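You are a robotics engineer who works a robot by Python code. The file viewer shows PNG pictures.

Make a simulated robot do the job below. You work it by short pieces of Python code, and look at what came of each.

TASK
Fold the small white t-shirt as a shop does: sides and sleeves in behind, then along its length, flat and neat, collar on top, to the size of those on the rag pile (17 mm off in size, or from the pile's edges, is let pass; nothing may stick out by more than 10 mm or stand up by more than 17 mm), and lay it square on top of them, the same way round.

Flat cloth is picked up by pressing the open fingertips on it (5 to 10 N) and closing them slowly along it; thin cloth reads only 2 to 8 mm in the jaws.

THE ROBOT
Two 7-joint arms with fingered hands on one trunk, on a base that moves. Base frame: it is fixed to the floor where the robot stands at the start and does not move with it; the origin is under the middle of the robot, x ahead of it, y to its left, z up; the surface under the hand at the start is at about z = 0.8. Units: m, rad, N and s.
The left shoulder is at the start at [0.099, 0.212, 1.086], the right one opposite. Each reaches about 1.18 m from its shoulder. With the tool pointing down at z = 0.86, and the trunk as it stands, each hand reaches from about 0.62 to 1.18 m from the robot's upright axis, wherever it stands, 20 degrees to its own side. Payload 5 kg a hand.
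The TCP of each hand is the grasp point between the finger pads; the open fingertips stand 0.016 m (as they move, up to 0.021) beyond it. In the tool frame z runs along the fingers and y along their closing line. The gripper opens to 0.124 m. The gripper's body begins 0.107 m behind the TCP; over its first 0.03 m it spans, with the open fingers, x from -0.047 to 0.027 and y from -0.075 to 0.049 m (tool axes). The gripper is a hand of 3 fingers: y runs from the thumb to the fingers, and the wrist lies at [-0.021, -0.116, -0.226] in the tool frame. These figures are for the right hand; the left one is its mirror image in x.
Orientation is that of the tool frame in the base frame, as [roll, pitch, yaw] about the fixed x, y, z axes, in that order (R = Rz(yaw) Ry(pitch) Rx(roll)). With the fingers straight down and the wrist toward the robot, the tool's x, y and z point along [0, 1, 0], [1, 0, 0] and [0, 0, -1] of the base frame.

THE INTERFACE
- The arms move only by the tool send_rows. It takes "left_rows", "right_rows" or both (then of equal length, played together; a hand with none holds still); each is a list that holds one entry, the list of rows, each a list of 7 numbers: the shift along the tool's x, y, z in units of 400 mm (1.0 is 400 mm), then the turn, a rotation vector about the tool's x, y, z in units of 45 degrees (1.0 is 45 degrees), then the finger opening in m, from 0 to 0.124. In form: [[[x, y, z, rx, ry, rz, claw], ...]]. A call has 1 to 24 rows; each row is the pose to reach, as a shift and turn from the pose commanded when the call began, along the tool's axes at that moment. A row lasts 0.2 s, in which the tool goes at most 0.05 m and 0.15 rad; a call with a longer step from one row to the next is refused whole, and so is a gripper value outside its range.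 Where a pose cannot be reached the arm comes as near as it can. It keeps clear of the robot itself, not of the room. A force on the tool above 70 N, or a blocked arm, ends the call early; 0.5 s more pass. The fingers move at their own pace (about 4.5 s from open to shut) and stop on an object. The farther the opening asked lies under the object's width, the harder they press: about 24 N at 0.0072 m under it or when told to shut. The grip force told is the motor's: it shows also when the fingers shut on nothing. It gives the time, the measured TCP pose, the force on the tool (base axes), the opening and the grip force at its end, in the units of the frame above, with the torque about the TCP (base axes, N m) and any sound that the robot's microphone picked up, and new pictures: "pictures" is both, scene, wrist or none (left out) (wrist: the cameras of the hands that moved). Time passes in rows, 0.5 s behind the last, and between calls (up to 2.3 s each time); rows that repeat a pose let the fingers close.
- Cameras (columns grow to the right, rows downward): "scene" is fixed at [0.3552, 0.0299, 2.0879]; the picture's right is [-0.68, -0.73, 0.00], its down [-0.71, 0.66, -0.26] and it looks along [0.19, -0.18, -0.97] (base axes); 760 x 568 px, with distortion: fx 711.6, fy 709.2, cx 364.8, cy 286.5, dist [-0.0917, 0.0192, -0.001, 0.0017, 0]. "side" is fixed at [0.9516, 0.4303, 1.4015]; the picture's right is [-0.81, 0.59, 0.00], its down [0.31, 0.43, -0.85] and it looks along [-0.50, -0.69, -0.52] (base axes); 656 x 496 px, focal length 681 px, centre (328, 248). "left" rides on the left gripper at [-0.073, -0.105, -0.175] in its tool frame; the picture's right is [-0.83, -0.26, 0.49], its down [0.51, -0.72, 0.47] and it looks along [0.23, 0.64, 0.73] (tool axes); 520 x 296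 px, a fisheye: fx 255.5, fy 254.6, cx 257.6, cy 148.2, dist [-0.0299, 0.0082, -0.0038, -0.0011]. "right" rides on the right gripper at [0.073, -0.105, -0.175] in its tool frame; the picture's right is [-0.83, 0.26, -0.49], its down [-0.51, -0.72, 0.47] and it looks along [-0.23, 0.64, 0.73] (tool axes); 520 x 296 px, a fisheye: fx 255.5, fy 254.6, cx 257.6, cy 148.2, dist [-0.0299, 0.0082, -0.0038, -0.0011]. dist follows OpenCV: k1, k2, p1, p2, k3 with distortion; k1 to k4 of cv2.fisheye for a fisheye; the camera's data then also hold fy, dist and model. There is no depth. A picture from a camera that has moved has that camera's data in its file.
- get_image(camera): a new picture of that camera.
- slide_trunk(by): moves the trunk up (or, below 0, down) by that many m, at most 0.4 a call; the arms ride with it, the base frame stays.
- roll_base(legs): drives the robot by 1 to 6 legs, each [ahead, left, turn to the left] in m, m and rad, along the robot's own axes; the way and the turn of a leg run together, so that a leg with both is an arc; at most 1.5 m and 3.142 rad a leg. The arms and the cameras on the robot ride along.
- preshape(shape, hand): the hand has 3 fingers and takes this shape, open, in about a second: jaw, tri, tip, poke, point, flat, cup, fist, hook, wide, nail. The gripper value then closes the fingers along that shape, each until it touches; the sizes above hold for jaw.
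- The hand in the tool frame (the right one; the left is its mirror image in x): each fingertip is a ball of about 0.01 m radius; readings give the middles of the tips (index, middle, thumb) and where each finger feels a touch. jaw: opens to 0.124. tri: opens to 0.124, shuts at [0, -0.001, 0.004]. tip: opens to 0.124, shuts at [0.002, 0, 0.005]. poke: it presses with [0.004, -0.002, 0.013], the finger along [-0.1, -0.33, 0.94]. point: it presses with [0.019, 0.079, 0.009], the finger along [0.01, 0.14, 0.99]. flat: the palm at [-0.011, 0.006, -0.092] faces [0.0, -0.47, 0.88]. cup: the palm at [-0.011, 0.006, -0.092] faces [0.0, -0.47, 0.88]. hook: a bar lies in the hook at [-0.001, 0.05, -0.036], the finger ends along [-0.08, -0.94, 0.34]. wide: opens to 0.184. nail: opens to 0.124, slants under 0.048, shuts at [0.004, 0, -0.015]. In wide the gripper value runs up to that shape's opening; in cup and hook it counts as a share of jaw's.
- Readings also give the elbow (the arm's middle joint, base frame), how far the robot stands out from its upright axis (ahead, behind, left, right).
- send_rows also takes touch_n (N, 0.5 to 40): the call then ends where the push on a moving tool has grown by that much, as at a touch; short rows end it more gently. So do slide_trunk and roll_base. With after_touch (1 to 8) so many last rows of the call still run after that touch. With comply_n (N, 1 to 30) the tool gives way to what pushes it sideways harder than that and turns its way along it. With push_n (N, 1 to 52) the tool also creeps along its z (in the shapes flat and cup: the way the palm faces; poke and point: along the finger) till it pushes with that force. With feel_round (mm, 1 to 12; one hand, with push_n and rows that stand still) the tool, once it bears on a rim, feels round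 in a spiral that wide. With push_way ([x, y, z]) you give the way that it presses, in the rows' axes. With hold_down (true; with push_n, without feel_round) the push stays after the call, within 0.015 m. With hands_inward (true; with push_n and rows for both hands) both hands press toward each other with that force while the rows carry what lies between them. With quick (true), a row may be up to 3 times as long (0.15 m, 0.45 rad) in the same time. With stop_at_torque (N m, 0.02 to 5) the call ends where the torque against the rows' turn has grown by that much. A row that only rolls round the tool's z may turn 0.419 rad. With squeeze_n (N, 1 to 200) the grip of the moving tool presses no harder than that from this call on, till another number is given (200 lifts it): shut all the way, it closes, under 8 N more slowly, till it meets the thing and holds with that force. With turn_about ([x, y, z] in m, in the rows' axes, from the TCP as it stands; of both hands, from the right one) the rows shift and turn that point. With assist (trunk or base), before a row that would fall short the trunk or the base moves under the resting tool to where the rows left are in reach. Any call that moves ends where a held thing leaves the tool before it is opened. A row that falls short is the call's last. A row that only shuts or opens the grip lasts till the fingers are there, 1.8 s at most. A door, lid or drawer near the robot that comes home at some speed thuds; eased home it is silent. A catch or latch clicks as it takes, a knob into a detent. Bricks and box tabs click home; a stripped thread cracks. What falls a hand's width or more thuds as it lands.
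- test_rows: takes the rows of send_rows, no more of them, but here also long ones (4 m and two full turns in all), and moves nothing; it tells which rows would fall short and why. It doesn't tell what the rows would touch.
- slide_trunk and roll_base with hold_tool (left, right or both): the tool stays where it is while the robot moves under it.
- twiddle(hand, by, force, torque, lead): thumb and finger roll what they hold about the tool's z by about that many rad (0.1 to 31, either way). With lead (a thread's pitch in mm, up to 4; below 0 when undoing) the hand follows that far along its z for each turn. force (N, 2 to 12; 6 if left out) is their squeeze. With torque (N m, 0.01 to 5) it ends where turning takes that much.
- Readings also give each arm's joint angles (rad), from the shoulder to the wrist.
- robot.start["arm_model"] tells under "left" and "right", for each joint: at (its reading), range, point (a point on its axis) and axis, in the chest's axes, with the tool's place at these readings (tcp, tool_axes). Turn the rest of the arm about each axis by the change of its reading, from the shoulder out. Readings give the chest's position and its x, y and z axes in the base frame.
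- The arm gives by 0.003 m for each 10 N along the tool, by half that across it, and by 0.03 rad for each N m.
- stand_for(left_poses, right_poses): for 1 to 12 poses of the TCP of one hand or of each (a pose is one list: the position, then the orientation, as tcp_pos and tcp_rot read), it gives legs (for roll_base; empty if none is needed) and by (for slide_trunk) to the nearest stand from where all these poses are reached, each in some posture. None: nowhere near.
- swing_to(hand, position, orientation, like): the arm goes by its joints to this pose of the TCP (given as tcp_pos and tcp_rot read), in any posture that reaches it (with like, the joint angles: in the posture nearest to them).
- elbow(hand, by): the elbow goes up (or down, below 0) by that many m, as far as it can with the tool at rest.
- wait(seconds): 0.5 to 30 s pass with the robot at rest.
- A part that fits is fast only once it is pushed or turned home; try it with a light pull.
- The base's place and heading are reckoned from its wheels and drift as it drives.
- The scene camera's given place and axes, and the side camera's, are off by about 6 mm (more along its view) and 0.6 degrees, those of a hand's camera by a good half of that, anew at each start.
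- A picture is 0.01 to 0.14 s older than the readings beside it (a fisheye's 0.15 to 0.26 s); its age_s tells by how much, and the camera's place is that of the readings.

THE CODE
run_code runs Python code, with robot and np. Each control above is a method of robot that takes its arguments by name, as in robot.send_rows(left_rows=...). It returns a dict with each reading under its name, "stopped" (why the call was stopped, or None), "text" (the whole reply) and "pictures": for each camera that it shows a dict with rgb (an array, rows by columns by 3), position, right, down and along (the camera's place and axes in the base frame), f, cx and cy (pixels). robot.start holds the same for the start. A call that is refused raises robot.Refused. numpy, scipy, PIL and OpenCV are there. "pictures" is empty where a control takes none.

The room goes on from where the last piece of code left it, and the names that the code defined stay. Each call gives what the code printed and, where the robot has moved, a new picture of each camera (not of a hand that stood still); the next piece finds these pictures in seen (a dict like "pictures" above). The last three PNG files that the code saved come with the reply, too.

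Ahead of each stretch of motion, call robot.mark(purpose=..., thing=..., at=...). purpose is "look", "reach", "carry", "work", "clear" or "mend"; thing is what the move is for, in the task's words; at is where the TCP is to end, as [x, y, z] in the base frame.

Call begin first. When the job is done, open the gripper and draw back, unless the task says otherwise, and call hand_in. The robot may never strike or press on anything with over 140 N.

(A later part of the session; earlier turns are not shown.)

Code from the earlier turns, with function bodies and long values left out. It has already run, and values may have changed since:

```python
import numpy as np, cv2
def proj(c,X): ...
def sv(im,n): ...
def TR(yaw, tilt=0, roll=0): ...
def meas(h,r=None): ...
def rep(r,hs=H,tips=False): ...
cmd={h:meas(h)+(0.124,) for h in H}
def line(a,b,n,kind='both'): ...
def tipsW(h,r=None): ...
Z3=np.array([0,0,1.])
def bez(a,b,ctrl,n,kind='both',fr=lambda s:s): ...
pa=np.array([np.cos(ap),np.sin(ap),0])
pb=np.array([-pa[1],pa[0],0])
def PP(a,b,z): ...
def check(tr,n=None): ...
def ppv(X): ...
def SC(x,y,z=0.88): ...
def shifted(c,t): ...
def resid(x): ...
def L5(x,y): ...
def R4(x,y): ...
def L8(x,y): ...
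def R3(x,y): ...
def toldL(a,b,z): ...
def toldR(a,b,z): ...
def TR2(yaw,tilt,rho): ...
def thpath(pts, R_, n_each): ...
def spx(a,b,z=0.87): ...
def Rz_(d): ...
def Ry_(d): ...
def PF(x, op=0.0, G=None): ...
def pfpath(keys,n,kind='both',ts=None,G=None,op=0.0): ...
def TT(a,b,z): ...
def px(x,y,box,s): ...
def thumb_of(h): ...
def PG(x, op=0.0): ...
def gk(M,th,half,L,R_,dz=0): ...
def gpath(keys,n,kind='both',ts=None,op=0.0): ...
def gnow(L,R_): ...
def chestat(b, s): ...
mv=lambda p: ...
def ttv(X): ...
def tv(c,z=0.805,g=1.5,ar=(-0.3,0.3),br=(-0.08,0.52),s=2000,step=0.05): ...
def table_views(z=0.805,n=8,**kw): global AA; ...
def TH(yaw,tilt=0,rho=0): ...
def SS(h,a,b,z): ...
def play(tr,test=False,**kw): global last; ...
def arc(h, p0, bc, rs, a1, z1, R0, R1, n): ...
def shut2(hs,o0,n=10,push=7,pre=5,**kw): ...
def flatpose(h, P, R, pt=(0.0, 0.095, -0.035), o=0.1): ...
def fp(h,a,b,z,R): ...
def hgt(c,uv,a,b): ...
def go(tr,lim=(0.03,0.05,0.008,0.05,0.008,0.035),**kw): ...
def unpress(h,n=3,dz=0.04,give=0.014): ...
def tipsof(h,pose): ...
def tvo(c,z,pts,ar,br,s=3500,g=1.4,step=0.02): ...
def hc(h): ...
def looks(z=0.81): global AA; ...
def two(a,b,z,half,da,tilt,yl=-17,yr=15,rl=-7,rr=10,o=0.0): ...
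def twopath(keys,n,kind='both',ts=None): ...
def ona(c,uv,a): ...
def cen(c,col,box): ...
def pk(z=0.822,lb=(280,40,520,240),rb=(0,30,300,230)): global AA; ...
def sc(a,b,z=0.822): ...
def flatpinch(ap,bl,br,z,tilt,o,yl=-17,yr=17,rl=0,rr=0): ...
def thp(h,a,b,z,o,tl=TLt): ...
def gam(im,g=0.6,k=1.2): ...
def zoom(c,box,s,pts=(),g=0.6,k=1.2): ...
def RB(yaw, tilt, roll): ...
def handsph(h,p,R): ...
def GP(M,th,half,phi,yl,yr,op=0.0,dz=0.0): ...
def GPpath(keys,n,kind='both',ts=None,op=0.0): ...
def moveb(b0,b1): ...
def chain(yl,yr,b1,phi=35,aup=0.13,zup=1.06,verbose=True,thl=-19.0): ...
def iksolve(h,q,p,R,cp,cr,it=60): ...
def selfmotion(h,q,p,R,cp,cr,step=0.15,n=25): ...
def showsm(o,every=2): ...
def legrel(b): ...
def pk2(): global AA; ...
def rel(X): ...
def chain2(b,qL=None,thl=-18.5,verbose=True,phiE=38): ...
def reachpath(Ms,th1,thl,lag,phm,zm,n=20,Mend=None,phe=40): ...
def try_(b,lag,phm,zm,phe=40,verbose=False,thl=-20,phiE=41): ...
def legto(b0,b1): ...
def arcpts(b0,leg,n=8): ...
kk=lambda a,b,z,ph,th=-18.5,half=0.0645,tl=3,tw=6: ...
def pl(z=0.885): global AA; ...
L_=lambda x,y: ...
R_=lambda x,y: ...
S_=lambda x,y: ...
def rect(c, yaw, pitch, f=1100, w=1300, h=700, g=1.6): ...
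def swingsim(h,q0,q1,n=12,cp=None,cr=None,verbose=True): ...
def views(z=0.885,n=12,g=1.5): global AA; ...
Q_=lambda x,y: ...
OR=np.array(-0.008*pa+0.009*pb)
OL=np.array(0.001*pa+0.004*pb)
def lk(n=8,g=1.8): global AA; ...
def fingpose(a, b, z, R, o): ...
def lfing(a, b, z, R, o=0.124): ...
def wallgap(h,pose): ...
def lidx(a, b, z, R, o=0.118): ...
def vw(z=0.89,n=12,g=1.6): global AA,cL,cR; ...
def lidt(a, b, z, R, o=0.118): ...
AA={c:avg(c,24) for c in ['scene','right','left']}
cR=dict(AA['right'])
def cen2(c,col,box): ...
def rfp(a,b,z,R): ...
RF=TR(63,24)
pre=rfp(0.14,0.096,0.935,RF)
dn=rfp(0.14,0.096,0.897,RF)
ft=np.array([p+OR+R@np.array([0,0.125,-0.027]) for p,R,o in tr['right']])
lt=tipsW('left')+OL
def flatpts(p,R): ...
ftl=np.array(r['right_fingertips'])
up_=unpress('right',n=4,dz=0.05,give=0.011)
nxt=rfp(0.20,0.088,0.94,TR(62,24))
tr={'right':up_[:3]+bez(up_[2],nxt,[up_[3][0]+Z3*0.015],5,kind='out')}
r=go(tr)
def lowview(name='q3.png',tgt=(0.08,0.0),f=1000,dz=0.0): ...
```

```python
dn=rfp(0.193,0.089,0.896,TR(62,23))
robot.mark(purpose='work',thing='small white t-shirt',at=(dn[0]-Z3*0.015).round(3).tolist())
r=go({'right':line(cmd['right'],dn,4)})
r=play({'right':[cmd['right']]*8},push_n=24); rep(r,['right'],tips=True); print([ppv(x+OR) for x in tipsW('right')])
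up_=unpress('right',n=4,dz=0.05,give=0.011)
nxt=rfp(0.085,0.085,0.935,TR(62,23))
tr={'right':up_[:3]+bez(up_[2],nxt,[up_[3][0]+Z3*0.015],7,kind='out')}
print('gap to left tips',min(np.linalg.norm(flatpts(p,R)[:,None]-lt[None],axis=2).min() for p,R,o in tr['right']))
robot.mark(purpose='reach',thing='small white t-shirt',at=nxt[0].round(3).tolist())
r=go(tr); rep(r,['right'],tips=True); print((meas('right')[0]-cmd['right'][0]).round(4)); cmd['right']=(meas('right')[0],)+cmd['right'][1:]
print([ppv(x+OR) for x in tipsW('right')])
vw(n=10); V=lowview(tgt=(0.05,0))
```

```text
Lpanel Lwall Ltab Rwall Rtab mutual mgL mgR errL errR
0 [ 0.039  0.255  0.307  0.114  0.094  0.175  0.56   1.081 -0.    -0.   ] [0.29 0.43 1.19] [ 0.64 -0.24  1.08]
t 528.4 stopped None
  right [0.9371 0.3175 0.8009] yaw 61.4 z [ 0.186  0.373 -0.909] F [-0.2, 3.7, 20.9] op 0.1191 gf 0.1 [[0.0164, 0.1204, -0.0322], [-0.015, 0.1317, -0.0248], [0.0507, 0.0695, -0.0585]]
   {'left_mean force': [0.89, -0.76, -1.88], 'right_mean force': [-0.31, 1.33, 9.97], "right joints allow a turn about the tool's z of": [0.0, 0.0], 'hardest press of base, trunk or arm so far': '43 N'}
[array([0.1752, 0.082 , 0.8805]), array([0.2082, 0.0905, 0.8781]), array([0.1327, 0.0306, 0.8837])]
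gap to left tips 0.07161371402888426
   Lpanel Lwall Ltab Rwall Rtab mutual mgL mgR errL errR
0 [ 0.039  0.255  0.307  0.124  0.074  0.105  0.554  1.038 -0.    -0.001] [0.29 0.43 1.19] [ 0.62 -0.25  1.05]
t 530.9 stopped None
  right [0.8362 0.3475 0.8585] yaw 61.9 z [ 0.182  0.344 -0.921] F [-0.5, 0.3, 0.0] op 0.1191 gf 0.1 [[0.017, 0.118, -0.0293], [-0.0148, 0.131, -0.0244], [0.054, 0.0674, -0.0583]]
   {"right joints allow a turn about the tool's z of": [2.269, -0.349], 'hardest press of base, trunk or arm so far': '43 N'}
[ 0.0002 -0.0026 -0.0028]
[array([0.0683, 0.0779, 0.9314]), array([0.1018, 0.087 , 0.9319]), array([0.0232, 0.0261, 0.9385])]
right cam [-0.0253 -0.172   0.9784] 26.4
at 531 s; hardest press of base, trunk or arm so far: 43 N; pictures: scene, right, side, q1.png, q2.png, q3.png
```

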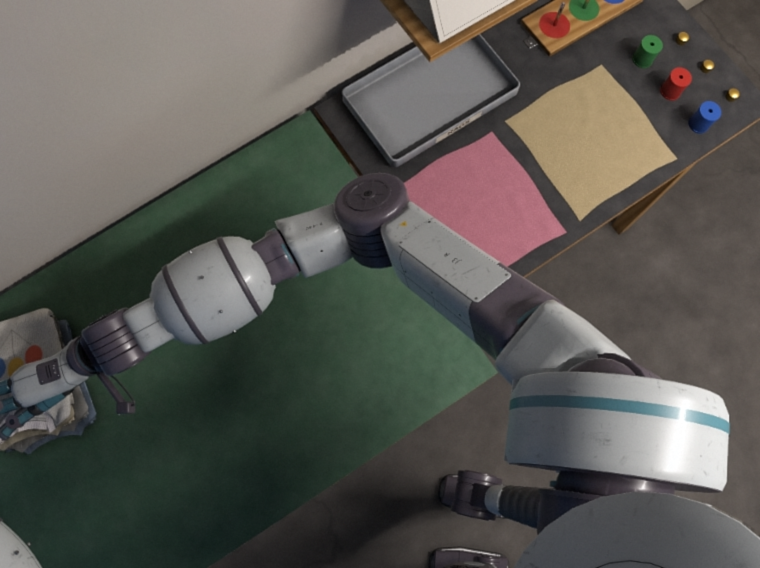

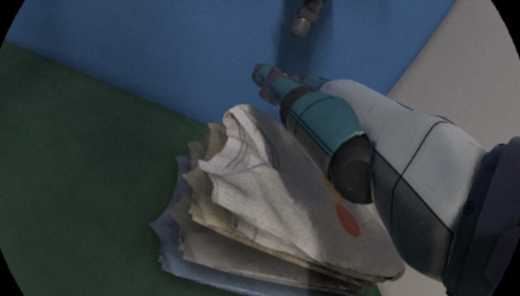

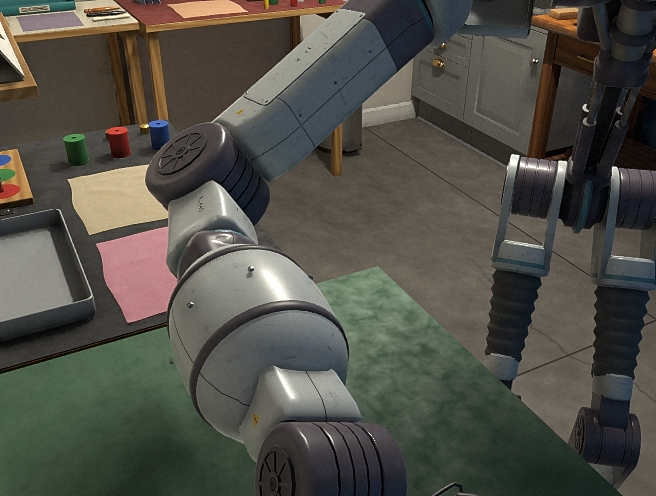

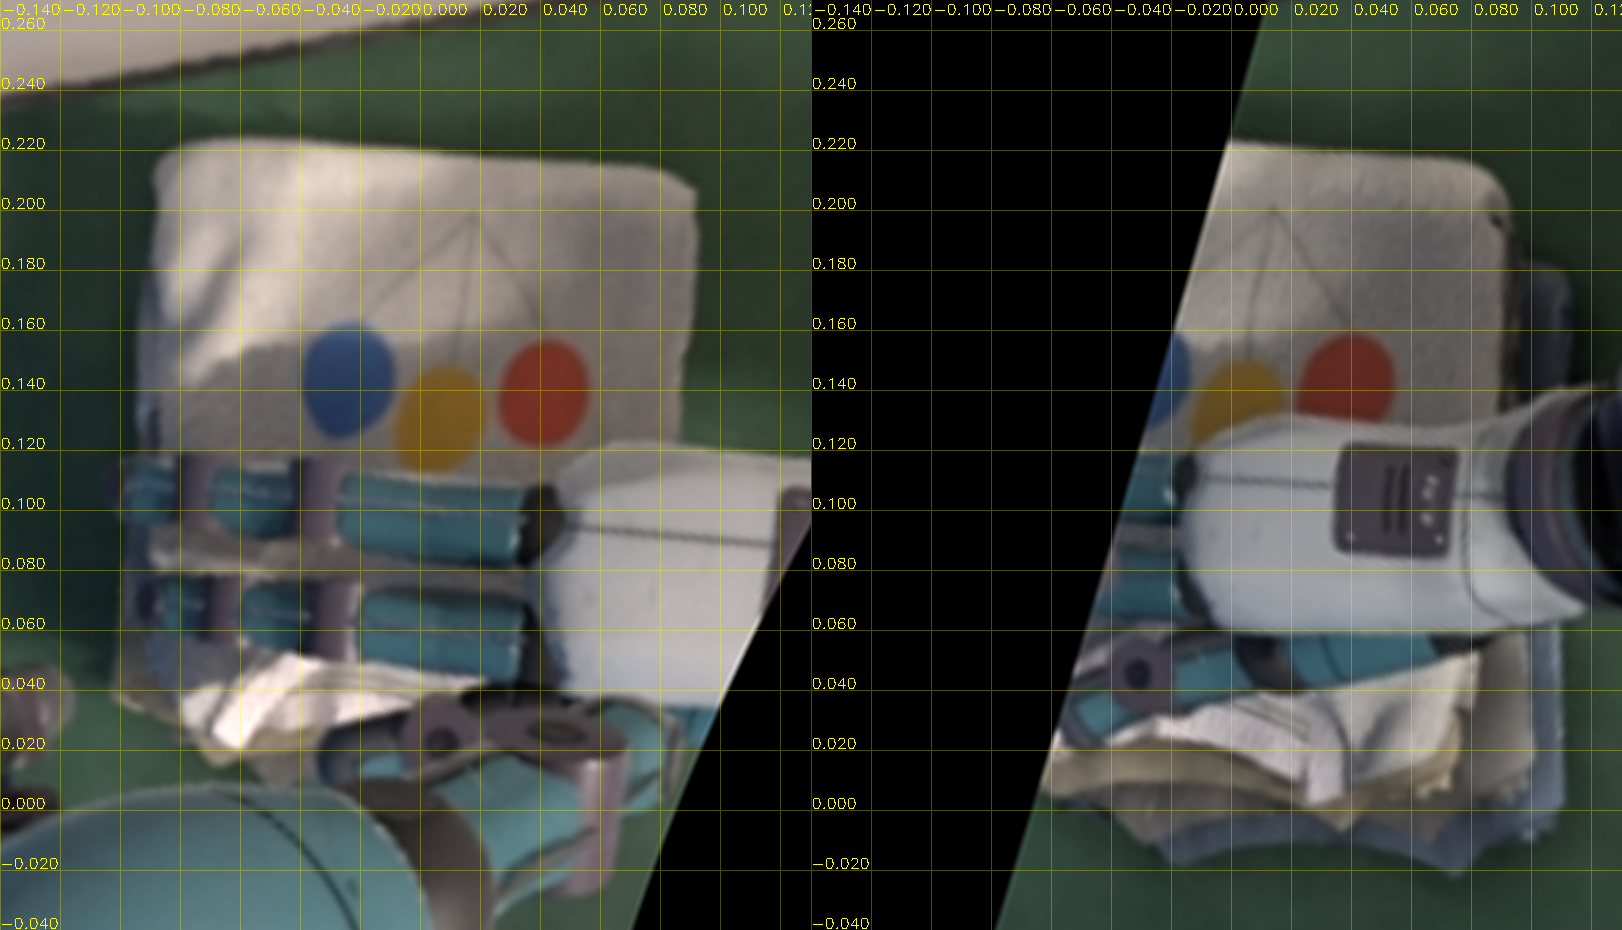

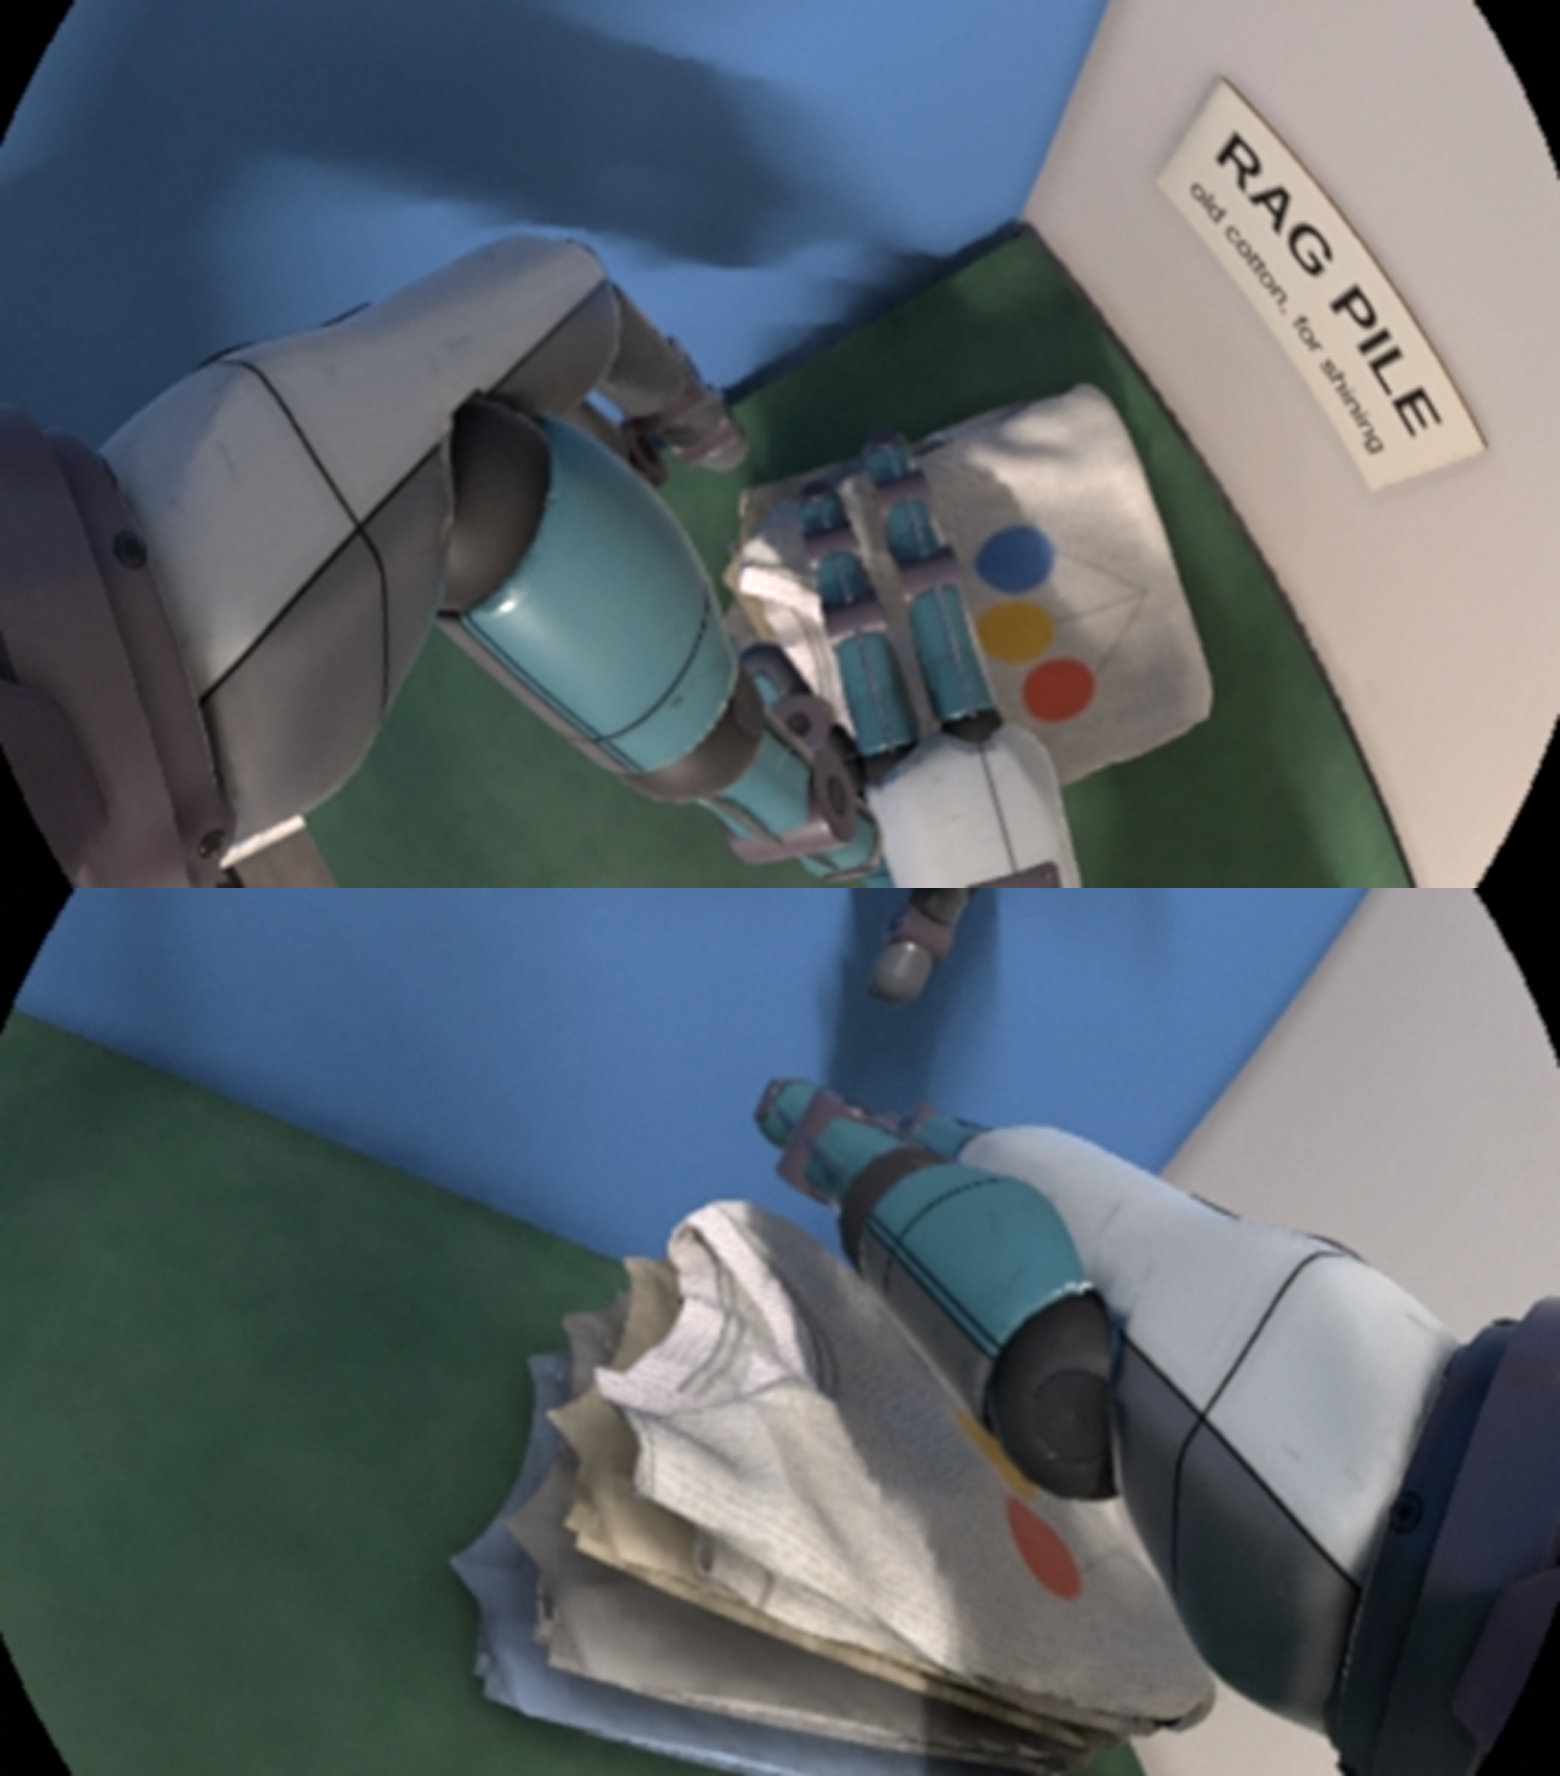

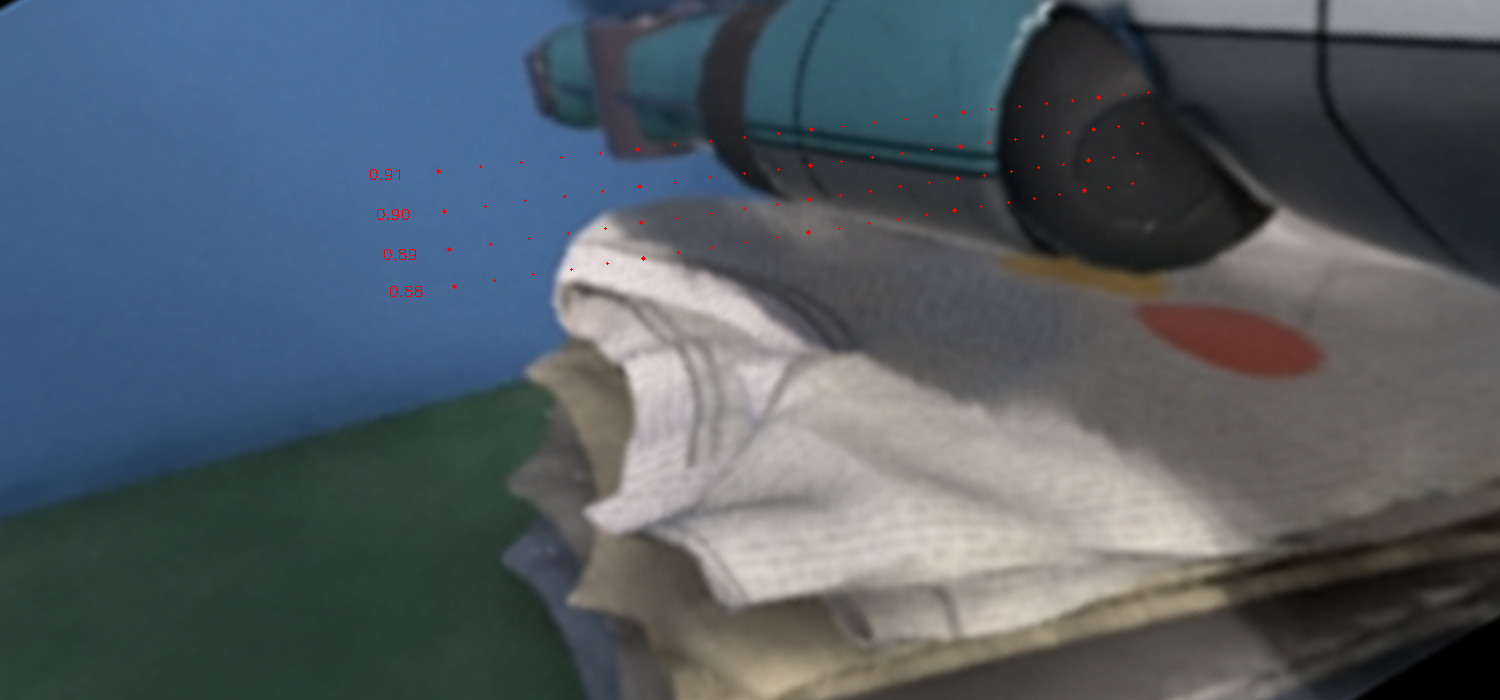

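```python
dn=rfp(0.060,0.090,0.896,TR(62,23))
robot.mark(purpose='work',thing='small white t-shirt',at=(dn[0]-Z3*0.015).round(3).tolist())
r=go({'right':bez(cmd['right'],dn,[dn[0]+Z3*0.035],5)})
g2=(cmd['right'][0]+0.003*pb-0.001*pa,)+cmd['right'][1:]
r=play({'right':[cmd['right']]*3+line(cmd['right'],g2,4)+[g2]},push_n=24); rep(r,['right'],tips=True); print([ppv(x+OR) for x in tipsW('right')])
up_=unpress('right',n=4,dz=0.05,give=0.011)
nxt=(PP(0.15,-0.20,0.925),TR(66,42),0.124)
tr={'right':up_[:3]+bez(up_[2],nxt,[up_[3][0]+Z3*0.02-0.03*pb],9,kind='out')}
print('gap to left tips',min(np.linalg.norm(flatpts(p,R)[:,None]-lt[None],axis=2).min() for p,R,o in tr['right']))
robot.mark(purpose='clear',thing='small white t-shirt',at=nxt[0].round(3).tolist())
r=go(tr); rep(r,['right'],tips=True); print((meas('right')[0]-cmd['right'][0]).round(4)); cmd['right']=(meas('right')[0],)+cmd['right'][1:]
vw(n=16); V=lowview(tgt=(0.11,0),f=1900)
```

```text
Lpanel Lwall Ltab Rwall Rtab mutual mgL mgR errL errR
0 [ 0.039  0.255  0.307  0.235  0.094  0.103  0.56   1.02  -0.    -0.   ] [0.29 0.43 1.19] [ 0.61 -0.24  1.02]
t 534.5 stopped None
  right [0.8122 0.3644 0.7919] yaw 62.0 z [ 0.189  0.379 -0.906] F [0.6, 0.3, 17.1] op 0.0 gf 0.0 [[0.0164, 0.1214, -0.0326], [-0.0148, 0.1338, -0.0284], [0.0511, 0.0686, -0.058]]
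   {"right joints allow a turn about the tool's z of": [2.618, -0.175], 'hardest press of base, trunk or arm so far': '43 N'}
[array([0.0407, 0.0844, 0.873 ]), array([0.0735, 0.0929, 0.8742]), array([-0.002 ,  0.0314,  0.874 ])]
gap to left tips 0.08229447584434228
   Lpanel Lwall Ltab Rwall Rtab mutual mgL mgR errL errR
0 [ 0.039  0.255  0.307  0.192  0.065  0.12   0.556  0.758 -0.    -0.002] [0.29 0.43 1.19] [ 0.58 -0.46  1.09]
t 537.5 stopped None
  right [0.8468 0.1617 0.9244] yaw 65.5 z [ 0.268  0.613 -0.743] F [-0.2, 0.3, -0.4] op 0.0 gf 0.1 [[0.0162, 0.1195, -0.03], [-0.0151, 0.1315, -0.0246], [0.0509, 0.0687, -0.058]]
   {"right joints allow a turn about the tool's z of": [3.316, -4.712], 'hardest press of base, trunk or arm so far': '43 N'}
[ 0.0006 -0.0016 -0.0006]
right cam [ 0.0555 -0.3797  0.9841] 14.5
at 538 s; hardest press of base, trunk or arm so far: 43 N; pictures: scene, right, side, q1.png, q2.png, q3.png
```

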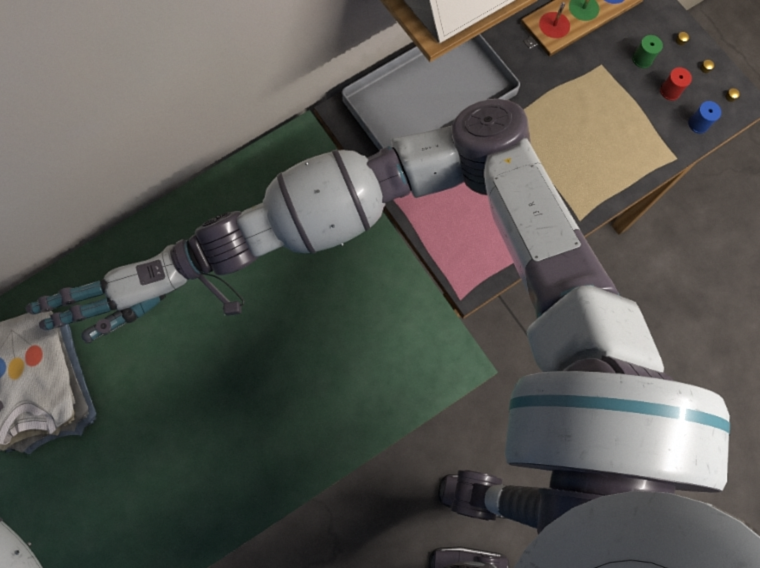

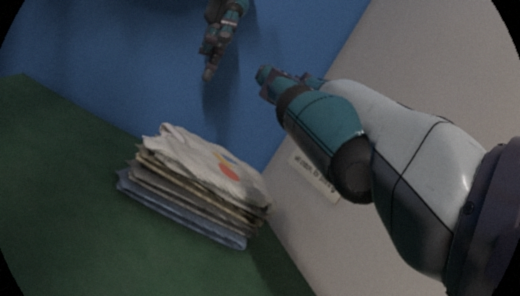

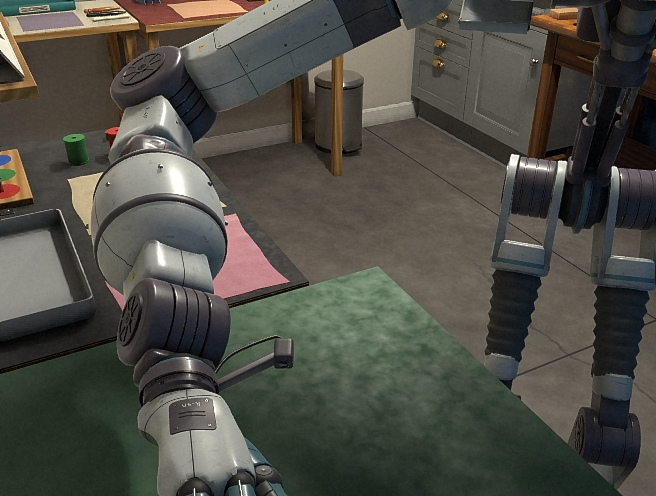

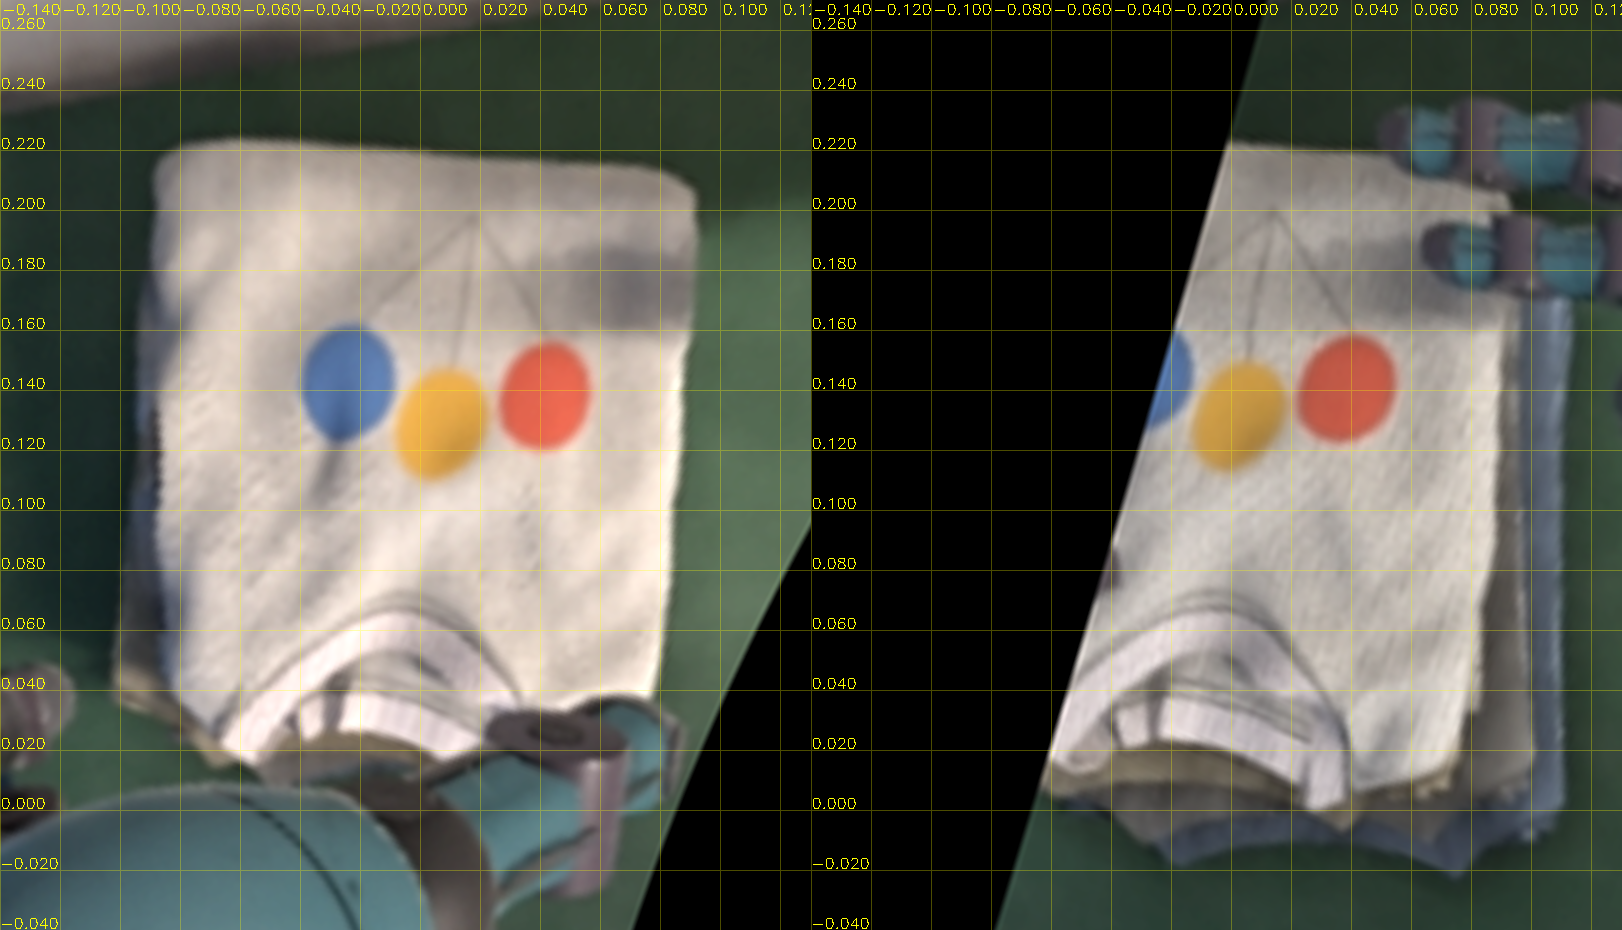

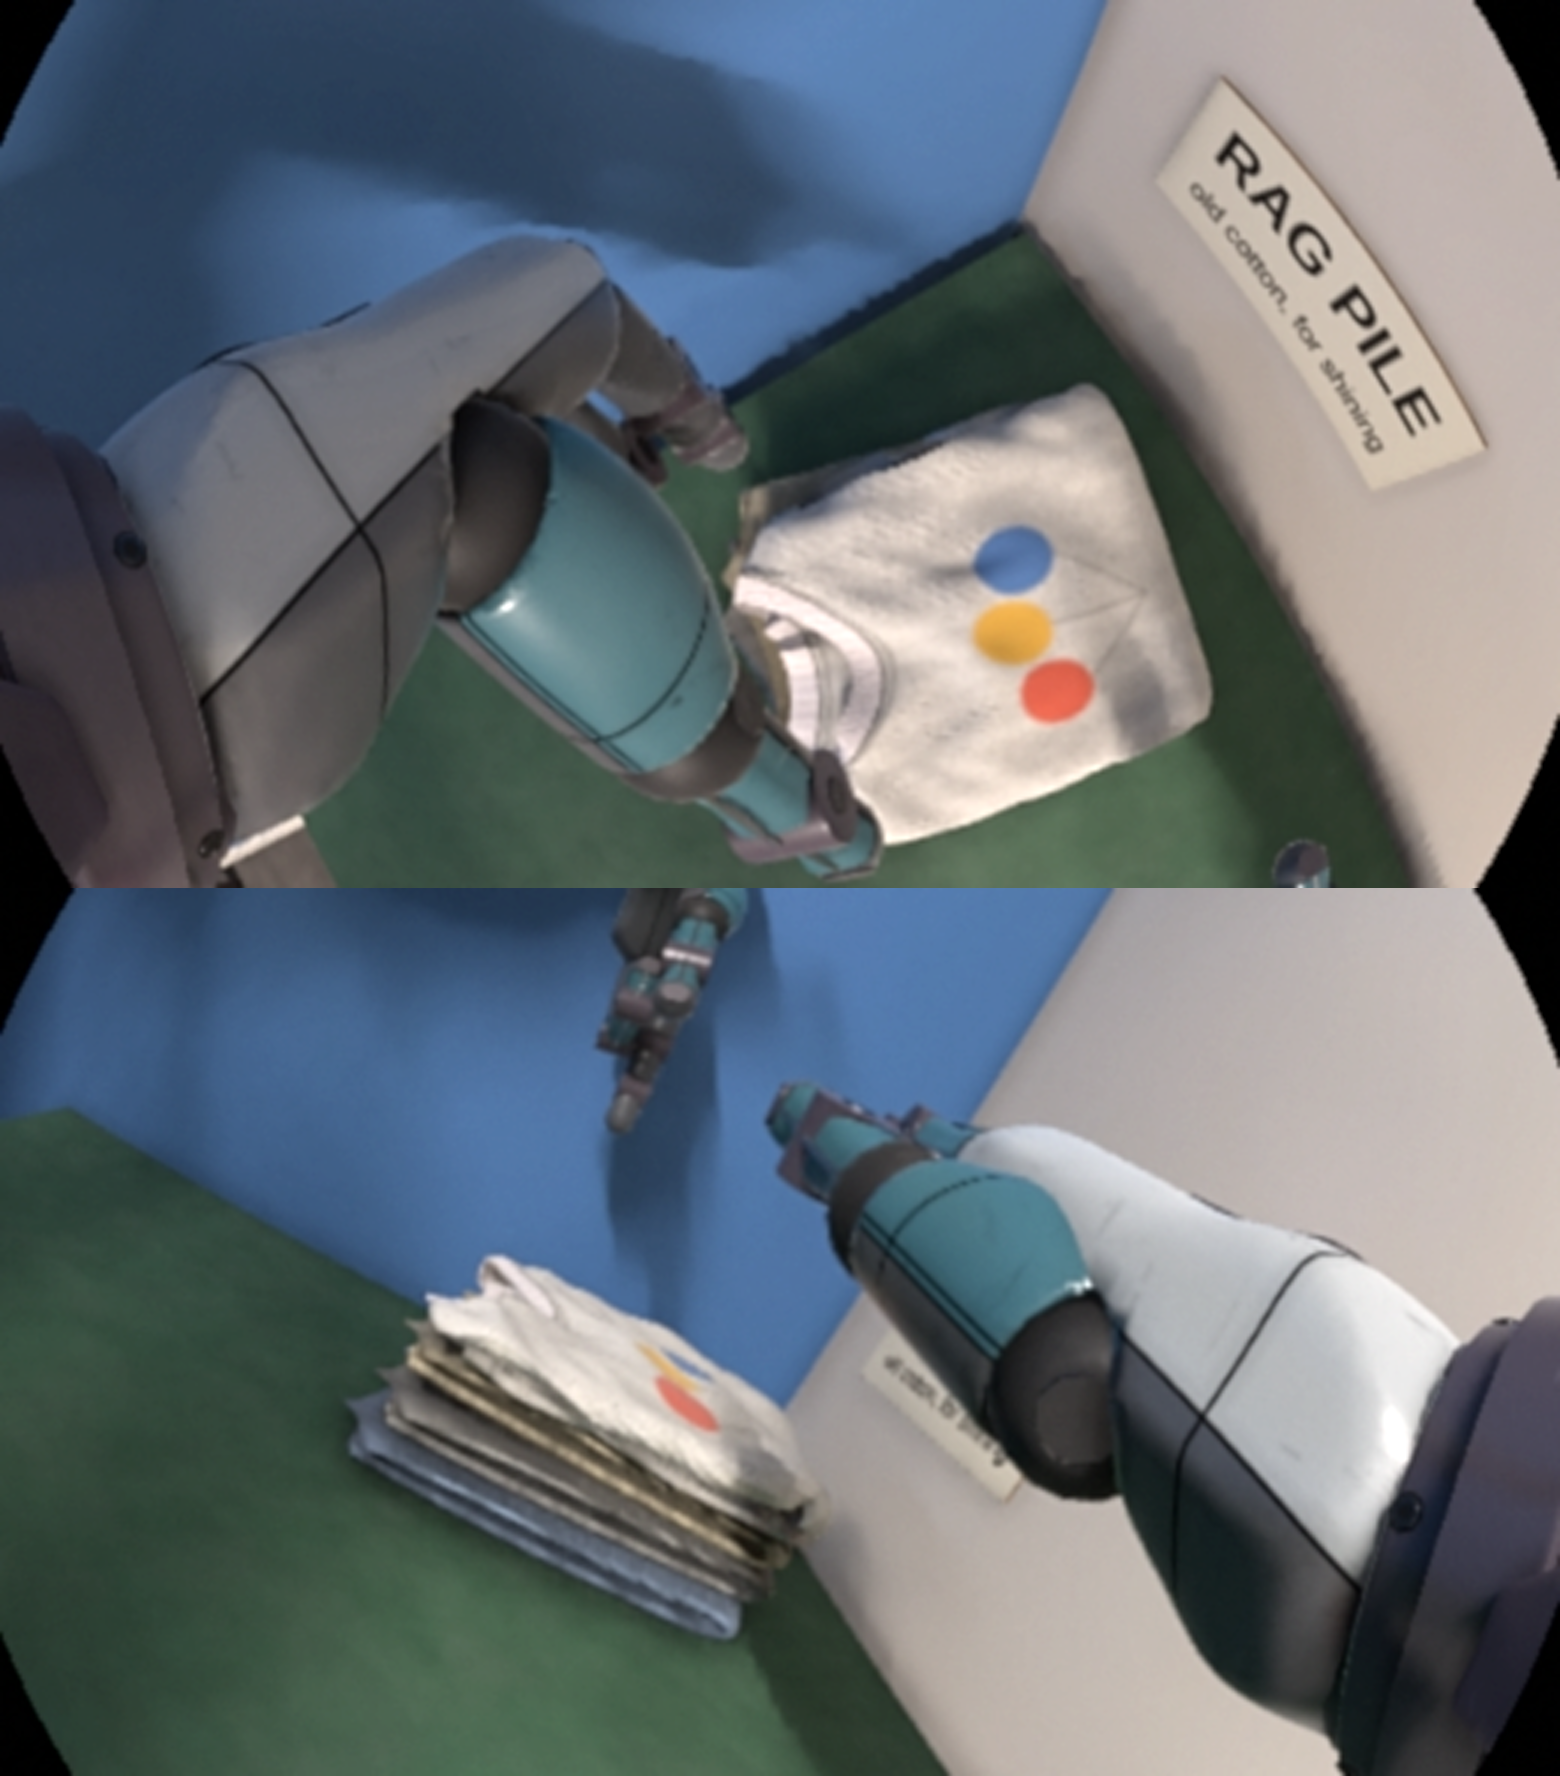

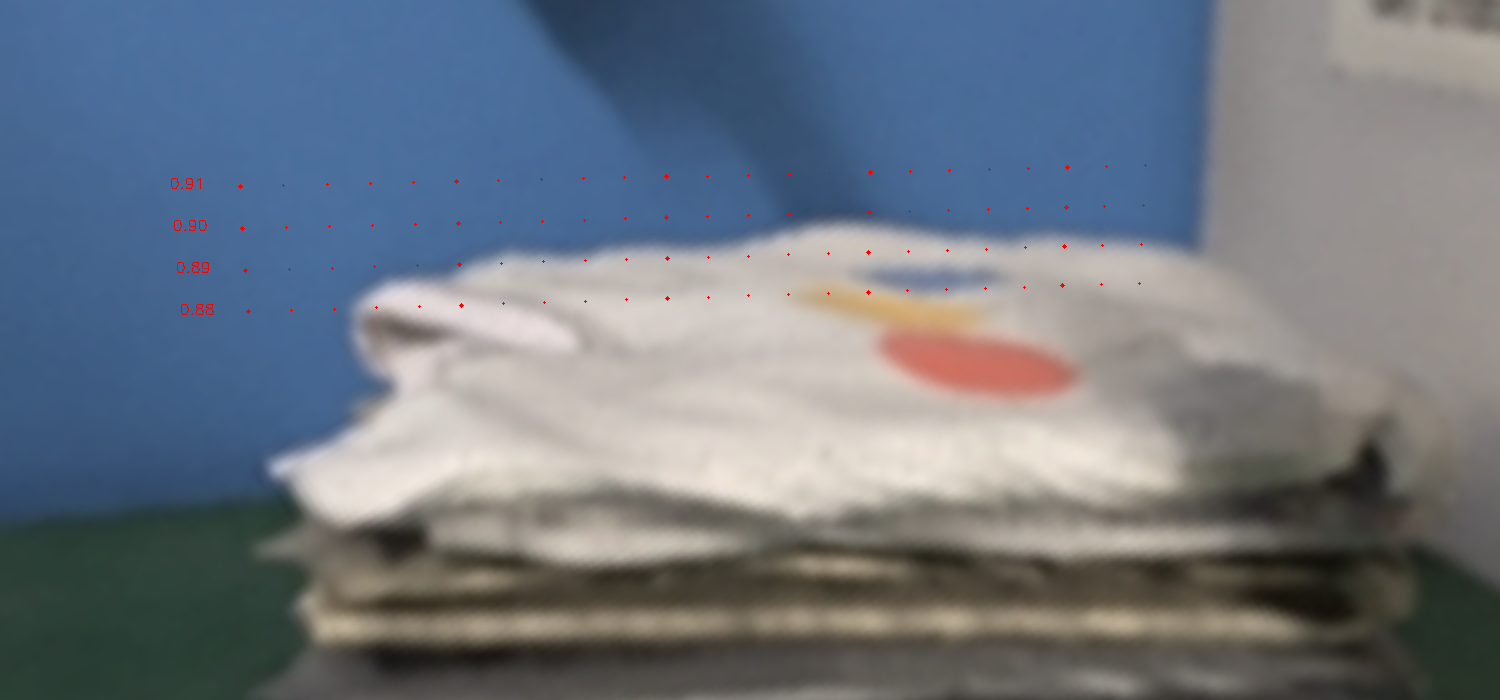

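```python
AV4={k:dict(v) for k,v in AA.items()}
RF=TR(63,24); pre=rfp(0.127,0.088,0.935,RF); dn=rfp(0.127,0.088,0.892,RF)
tr={'right':bez(cmd['right'],dn,[pre[0]+Z3*0.01,pre[0]],11,fr=lambda s:min(1,1.35*s))}
print('gap to left tips',min(np.linalg.norm(flatpts(p,R)[:,None]-lt[None],axis=2).min() for p,R,o in tr['right']))
robot.mark(purpose='reach',thing='small white t-shirt',at=dn[0].round(3).tolist())
r=go(tr)
Cc=PP(0.12,0.005,0)-OR; Rq=Rz_(-2.2)
g2=(Cc+Rq@(cmd['right'][0]-Cc)+0.008*pb-0.004*pa,Rq@cmd['right'][1],0.124)
robot.mark(purpose='work',thing='small white t-shirt',at=g2[0].round(3).tolist())
r=play({'right':[cmd['right']]*6+line(cmd['right'],g2,6)},push_n=6); rep(r,['right'],tips=True); print([ppv(x+OR) for x in tipsW('right')])
vw(n=8)
```

```text
gap to left tips 0.10334906501288452
   Lpanel Lwall Ltab Rwall Rtab mutual mgL mgR errL errR
0 [ 0.039  0.255  0.307  0.185  0.087  0.135  0.56   0.799 -0.    -0.001] [0.29 0.43 1.19] [ 0.64 -0.24  1.07]
t 543.1 stopped None
  right [0.8761 0.3474 0.8021] yaw 60.6 z [ 0.189  0.367 -0.911] F [0.2, -1.1, 4.3] op 0.1191 gf 0.0 [[0.0161, 0.1181, -0.0308], [-0.0151, 0.1315, -0.0246], [0.0539, 0.069, -0.0584]]
   {"right joints allow a turn about the tool's z of": [2.094, -0.175], 'hardest press of base, trunk or arm so far': '43 N'}
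[array([0.1091, 0.0885, 0.8791]), array([0.1423, 0.098 , 0.8786]), array([0.0627, 0.0393, 0.8845])]
at 544 s; hardest press of base, trunk or arm so far: 43 N; pictures: scene, right, side, q1.png, q2.png
```

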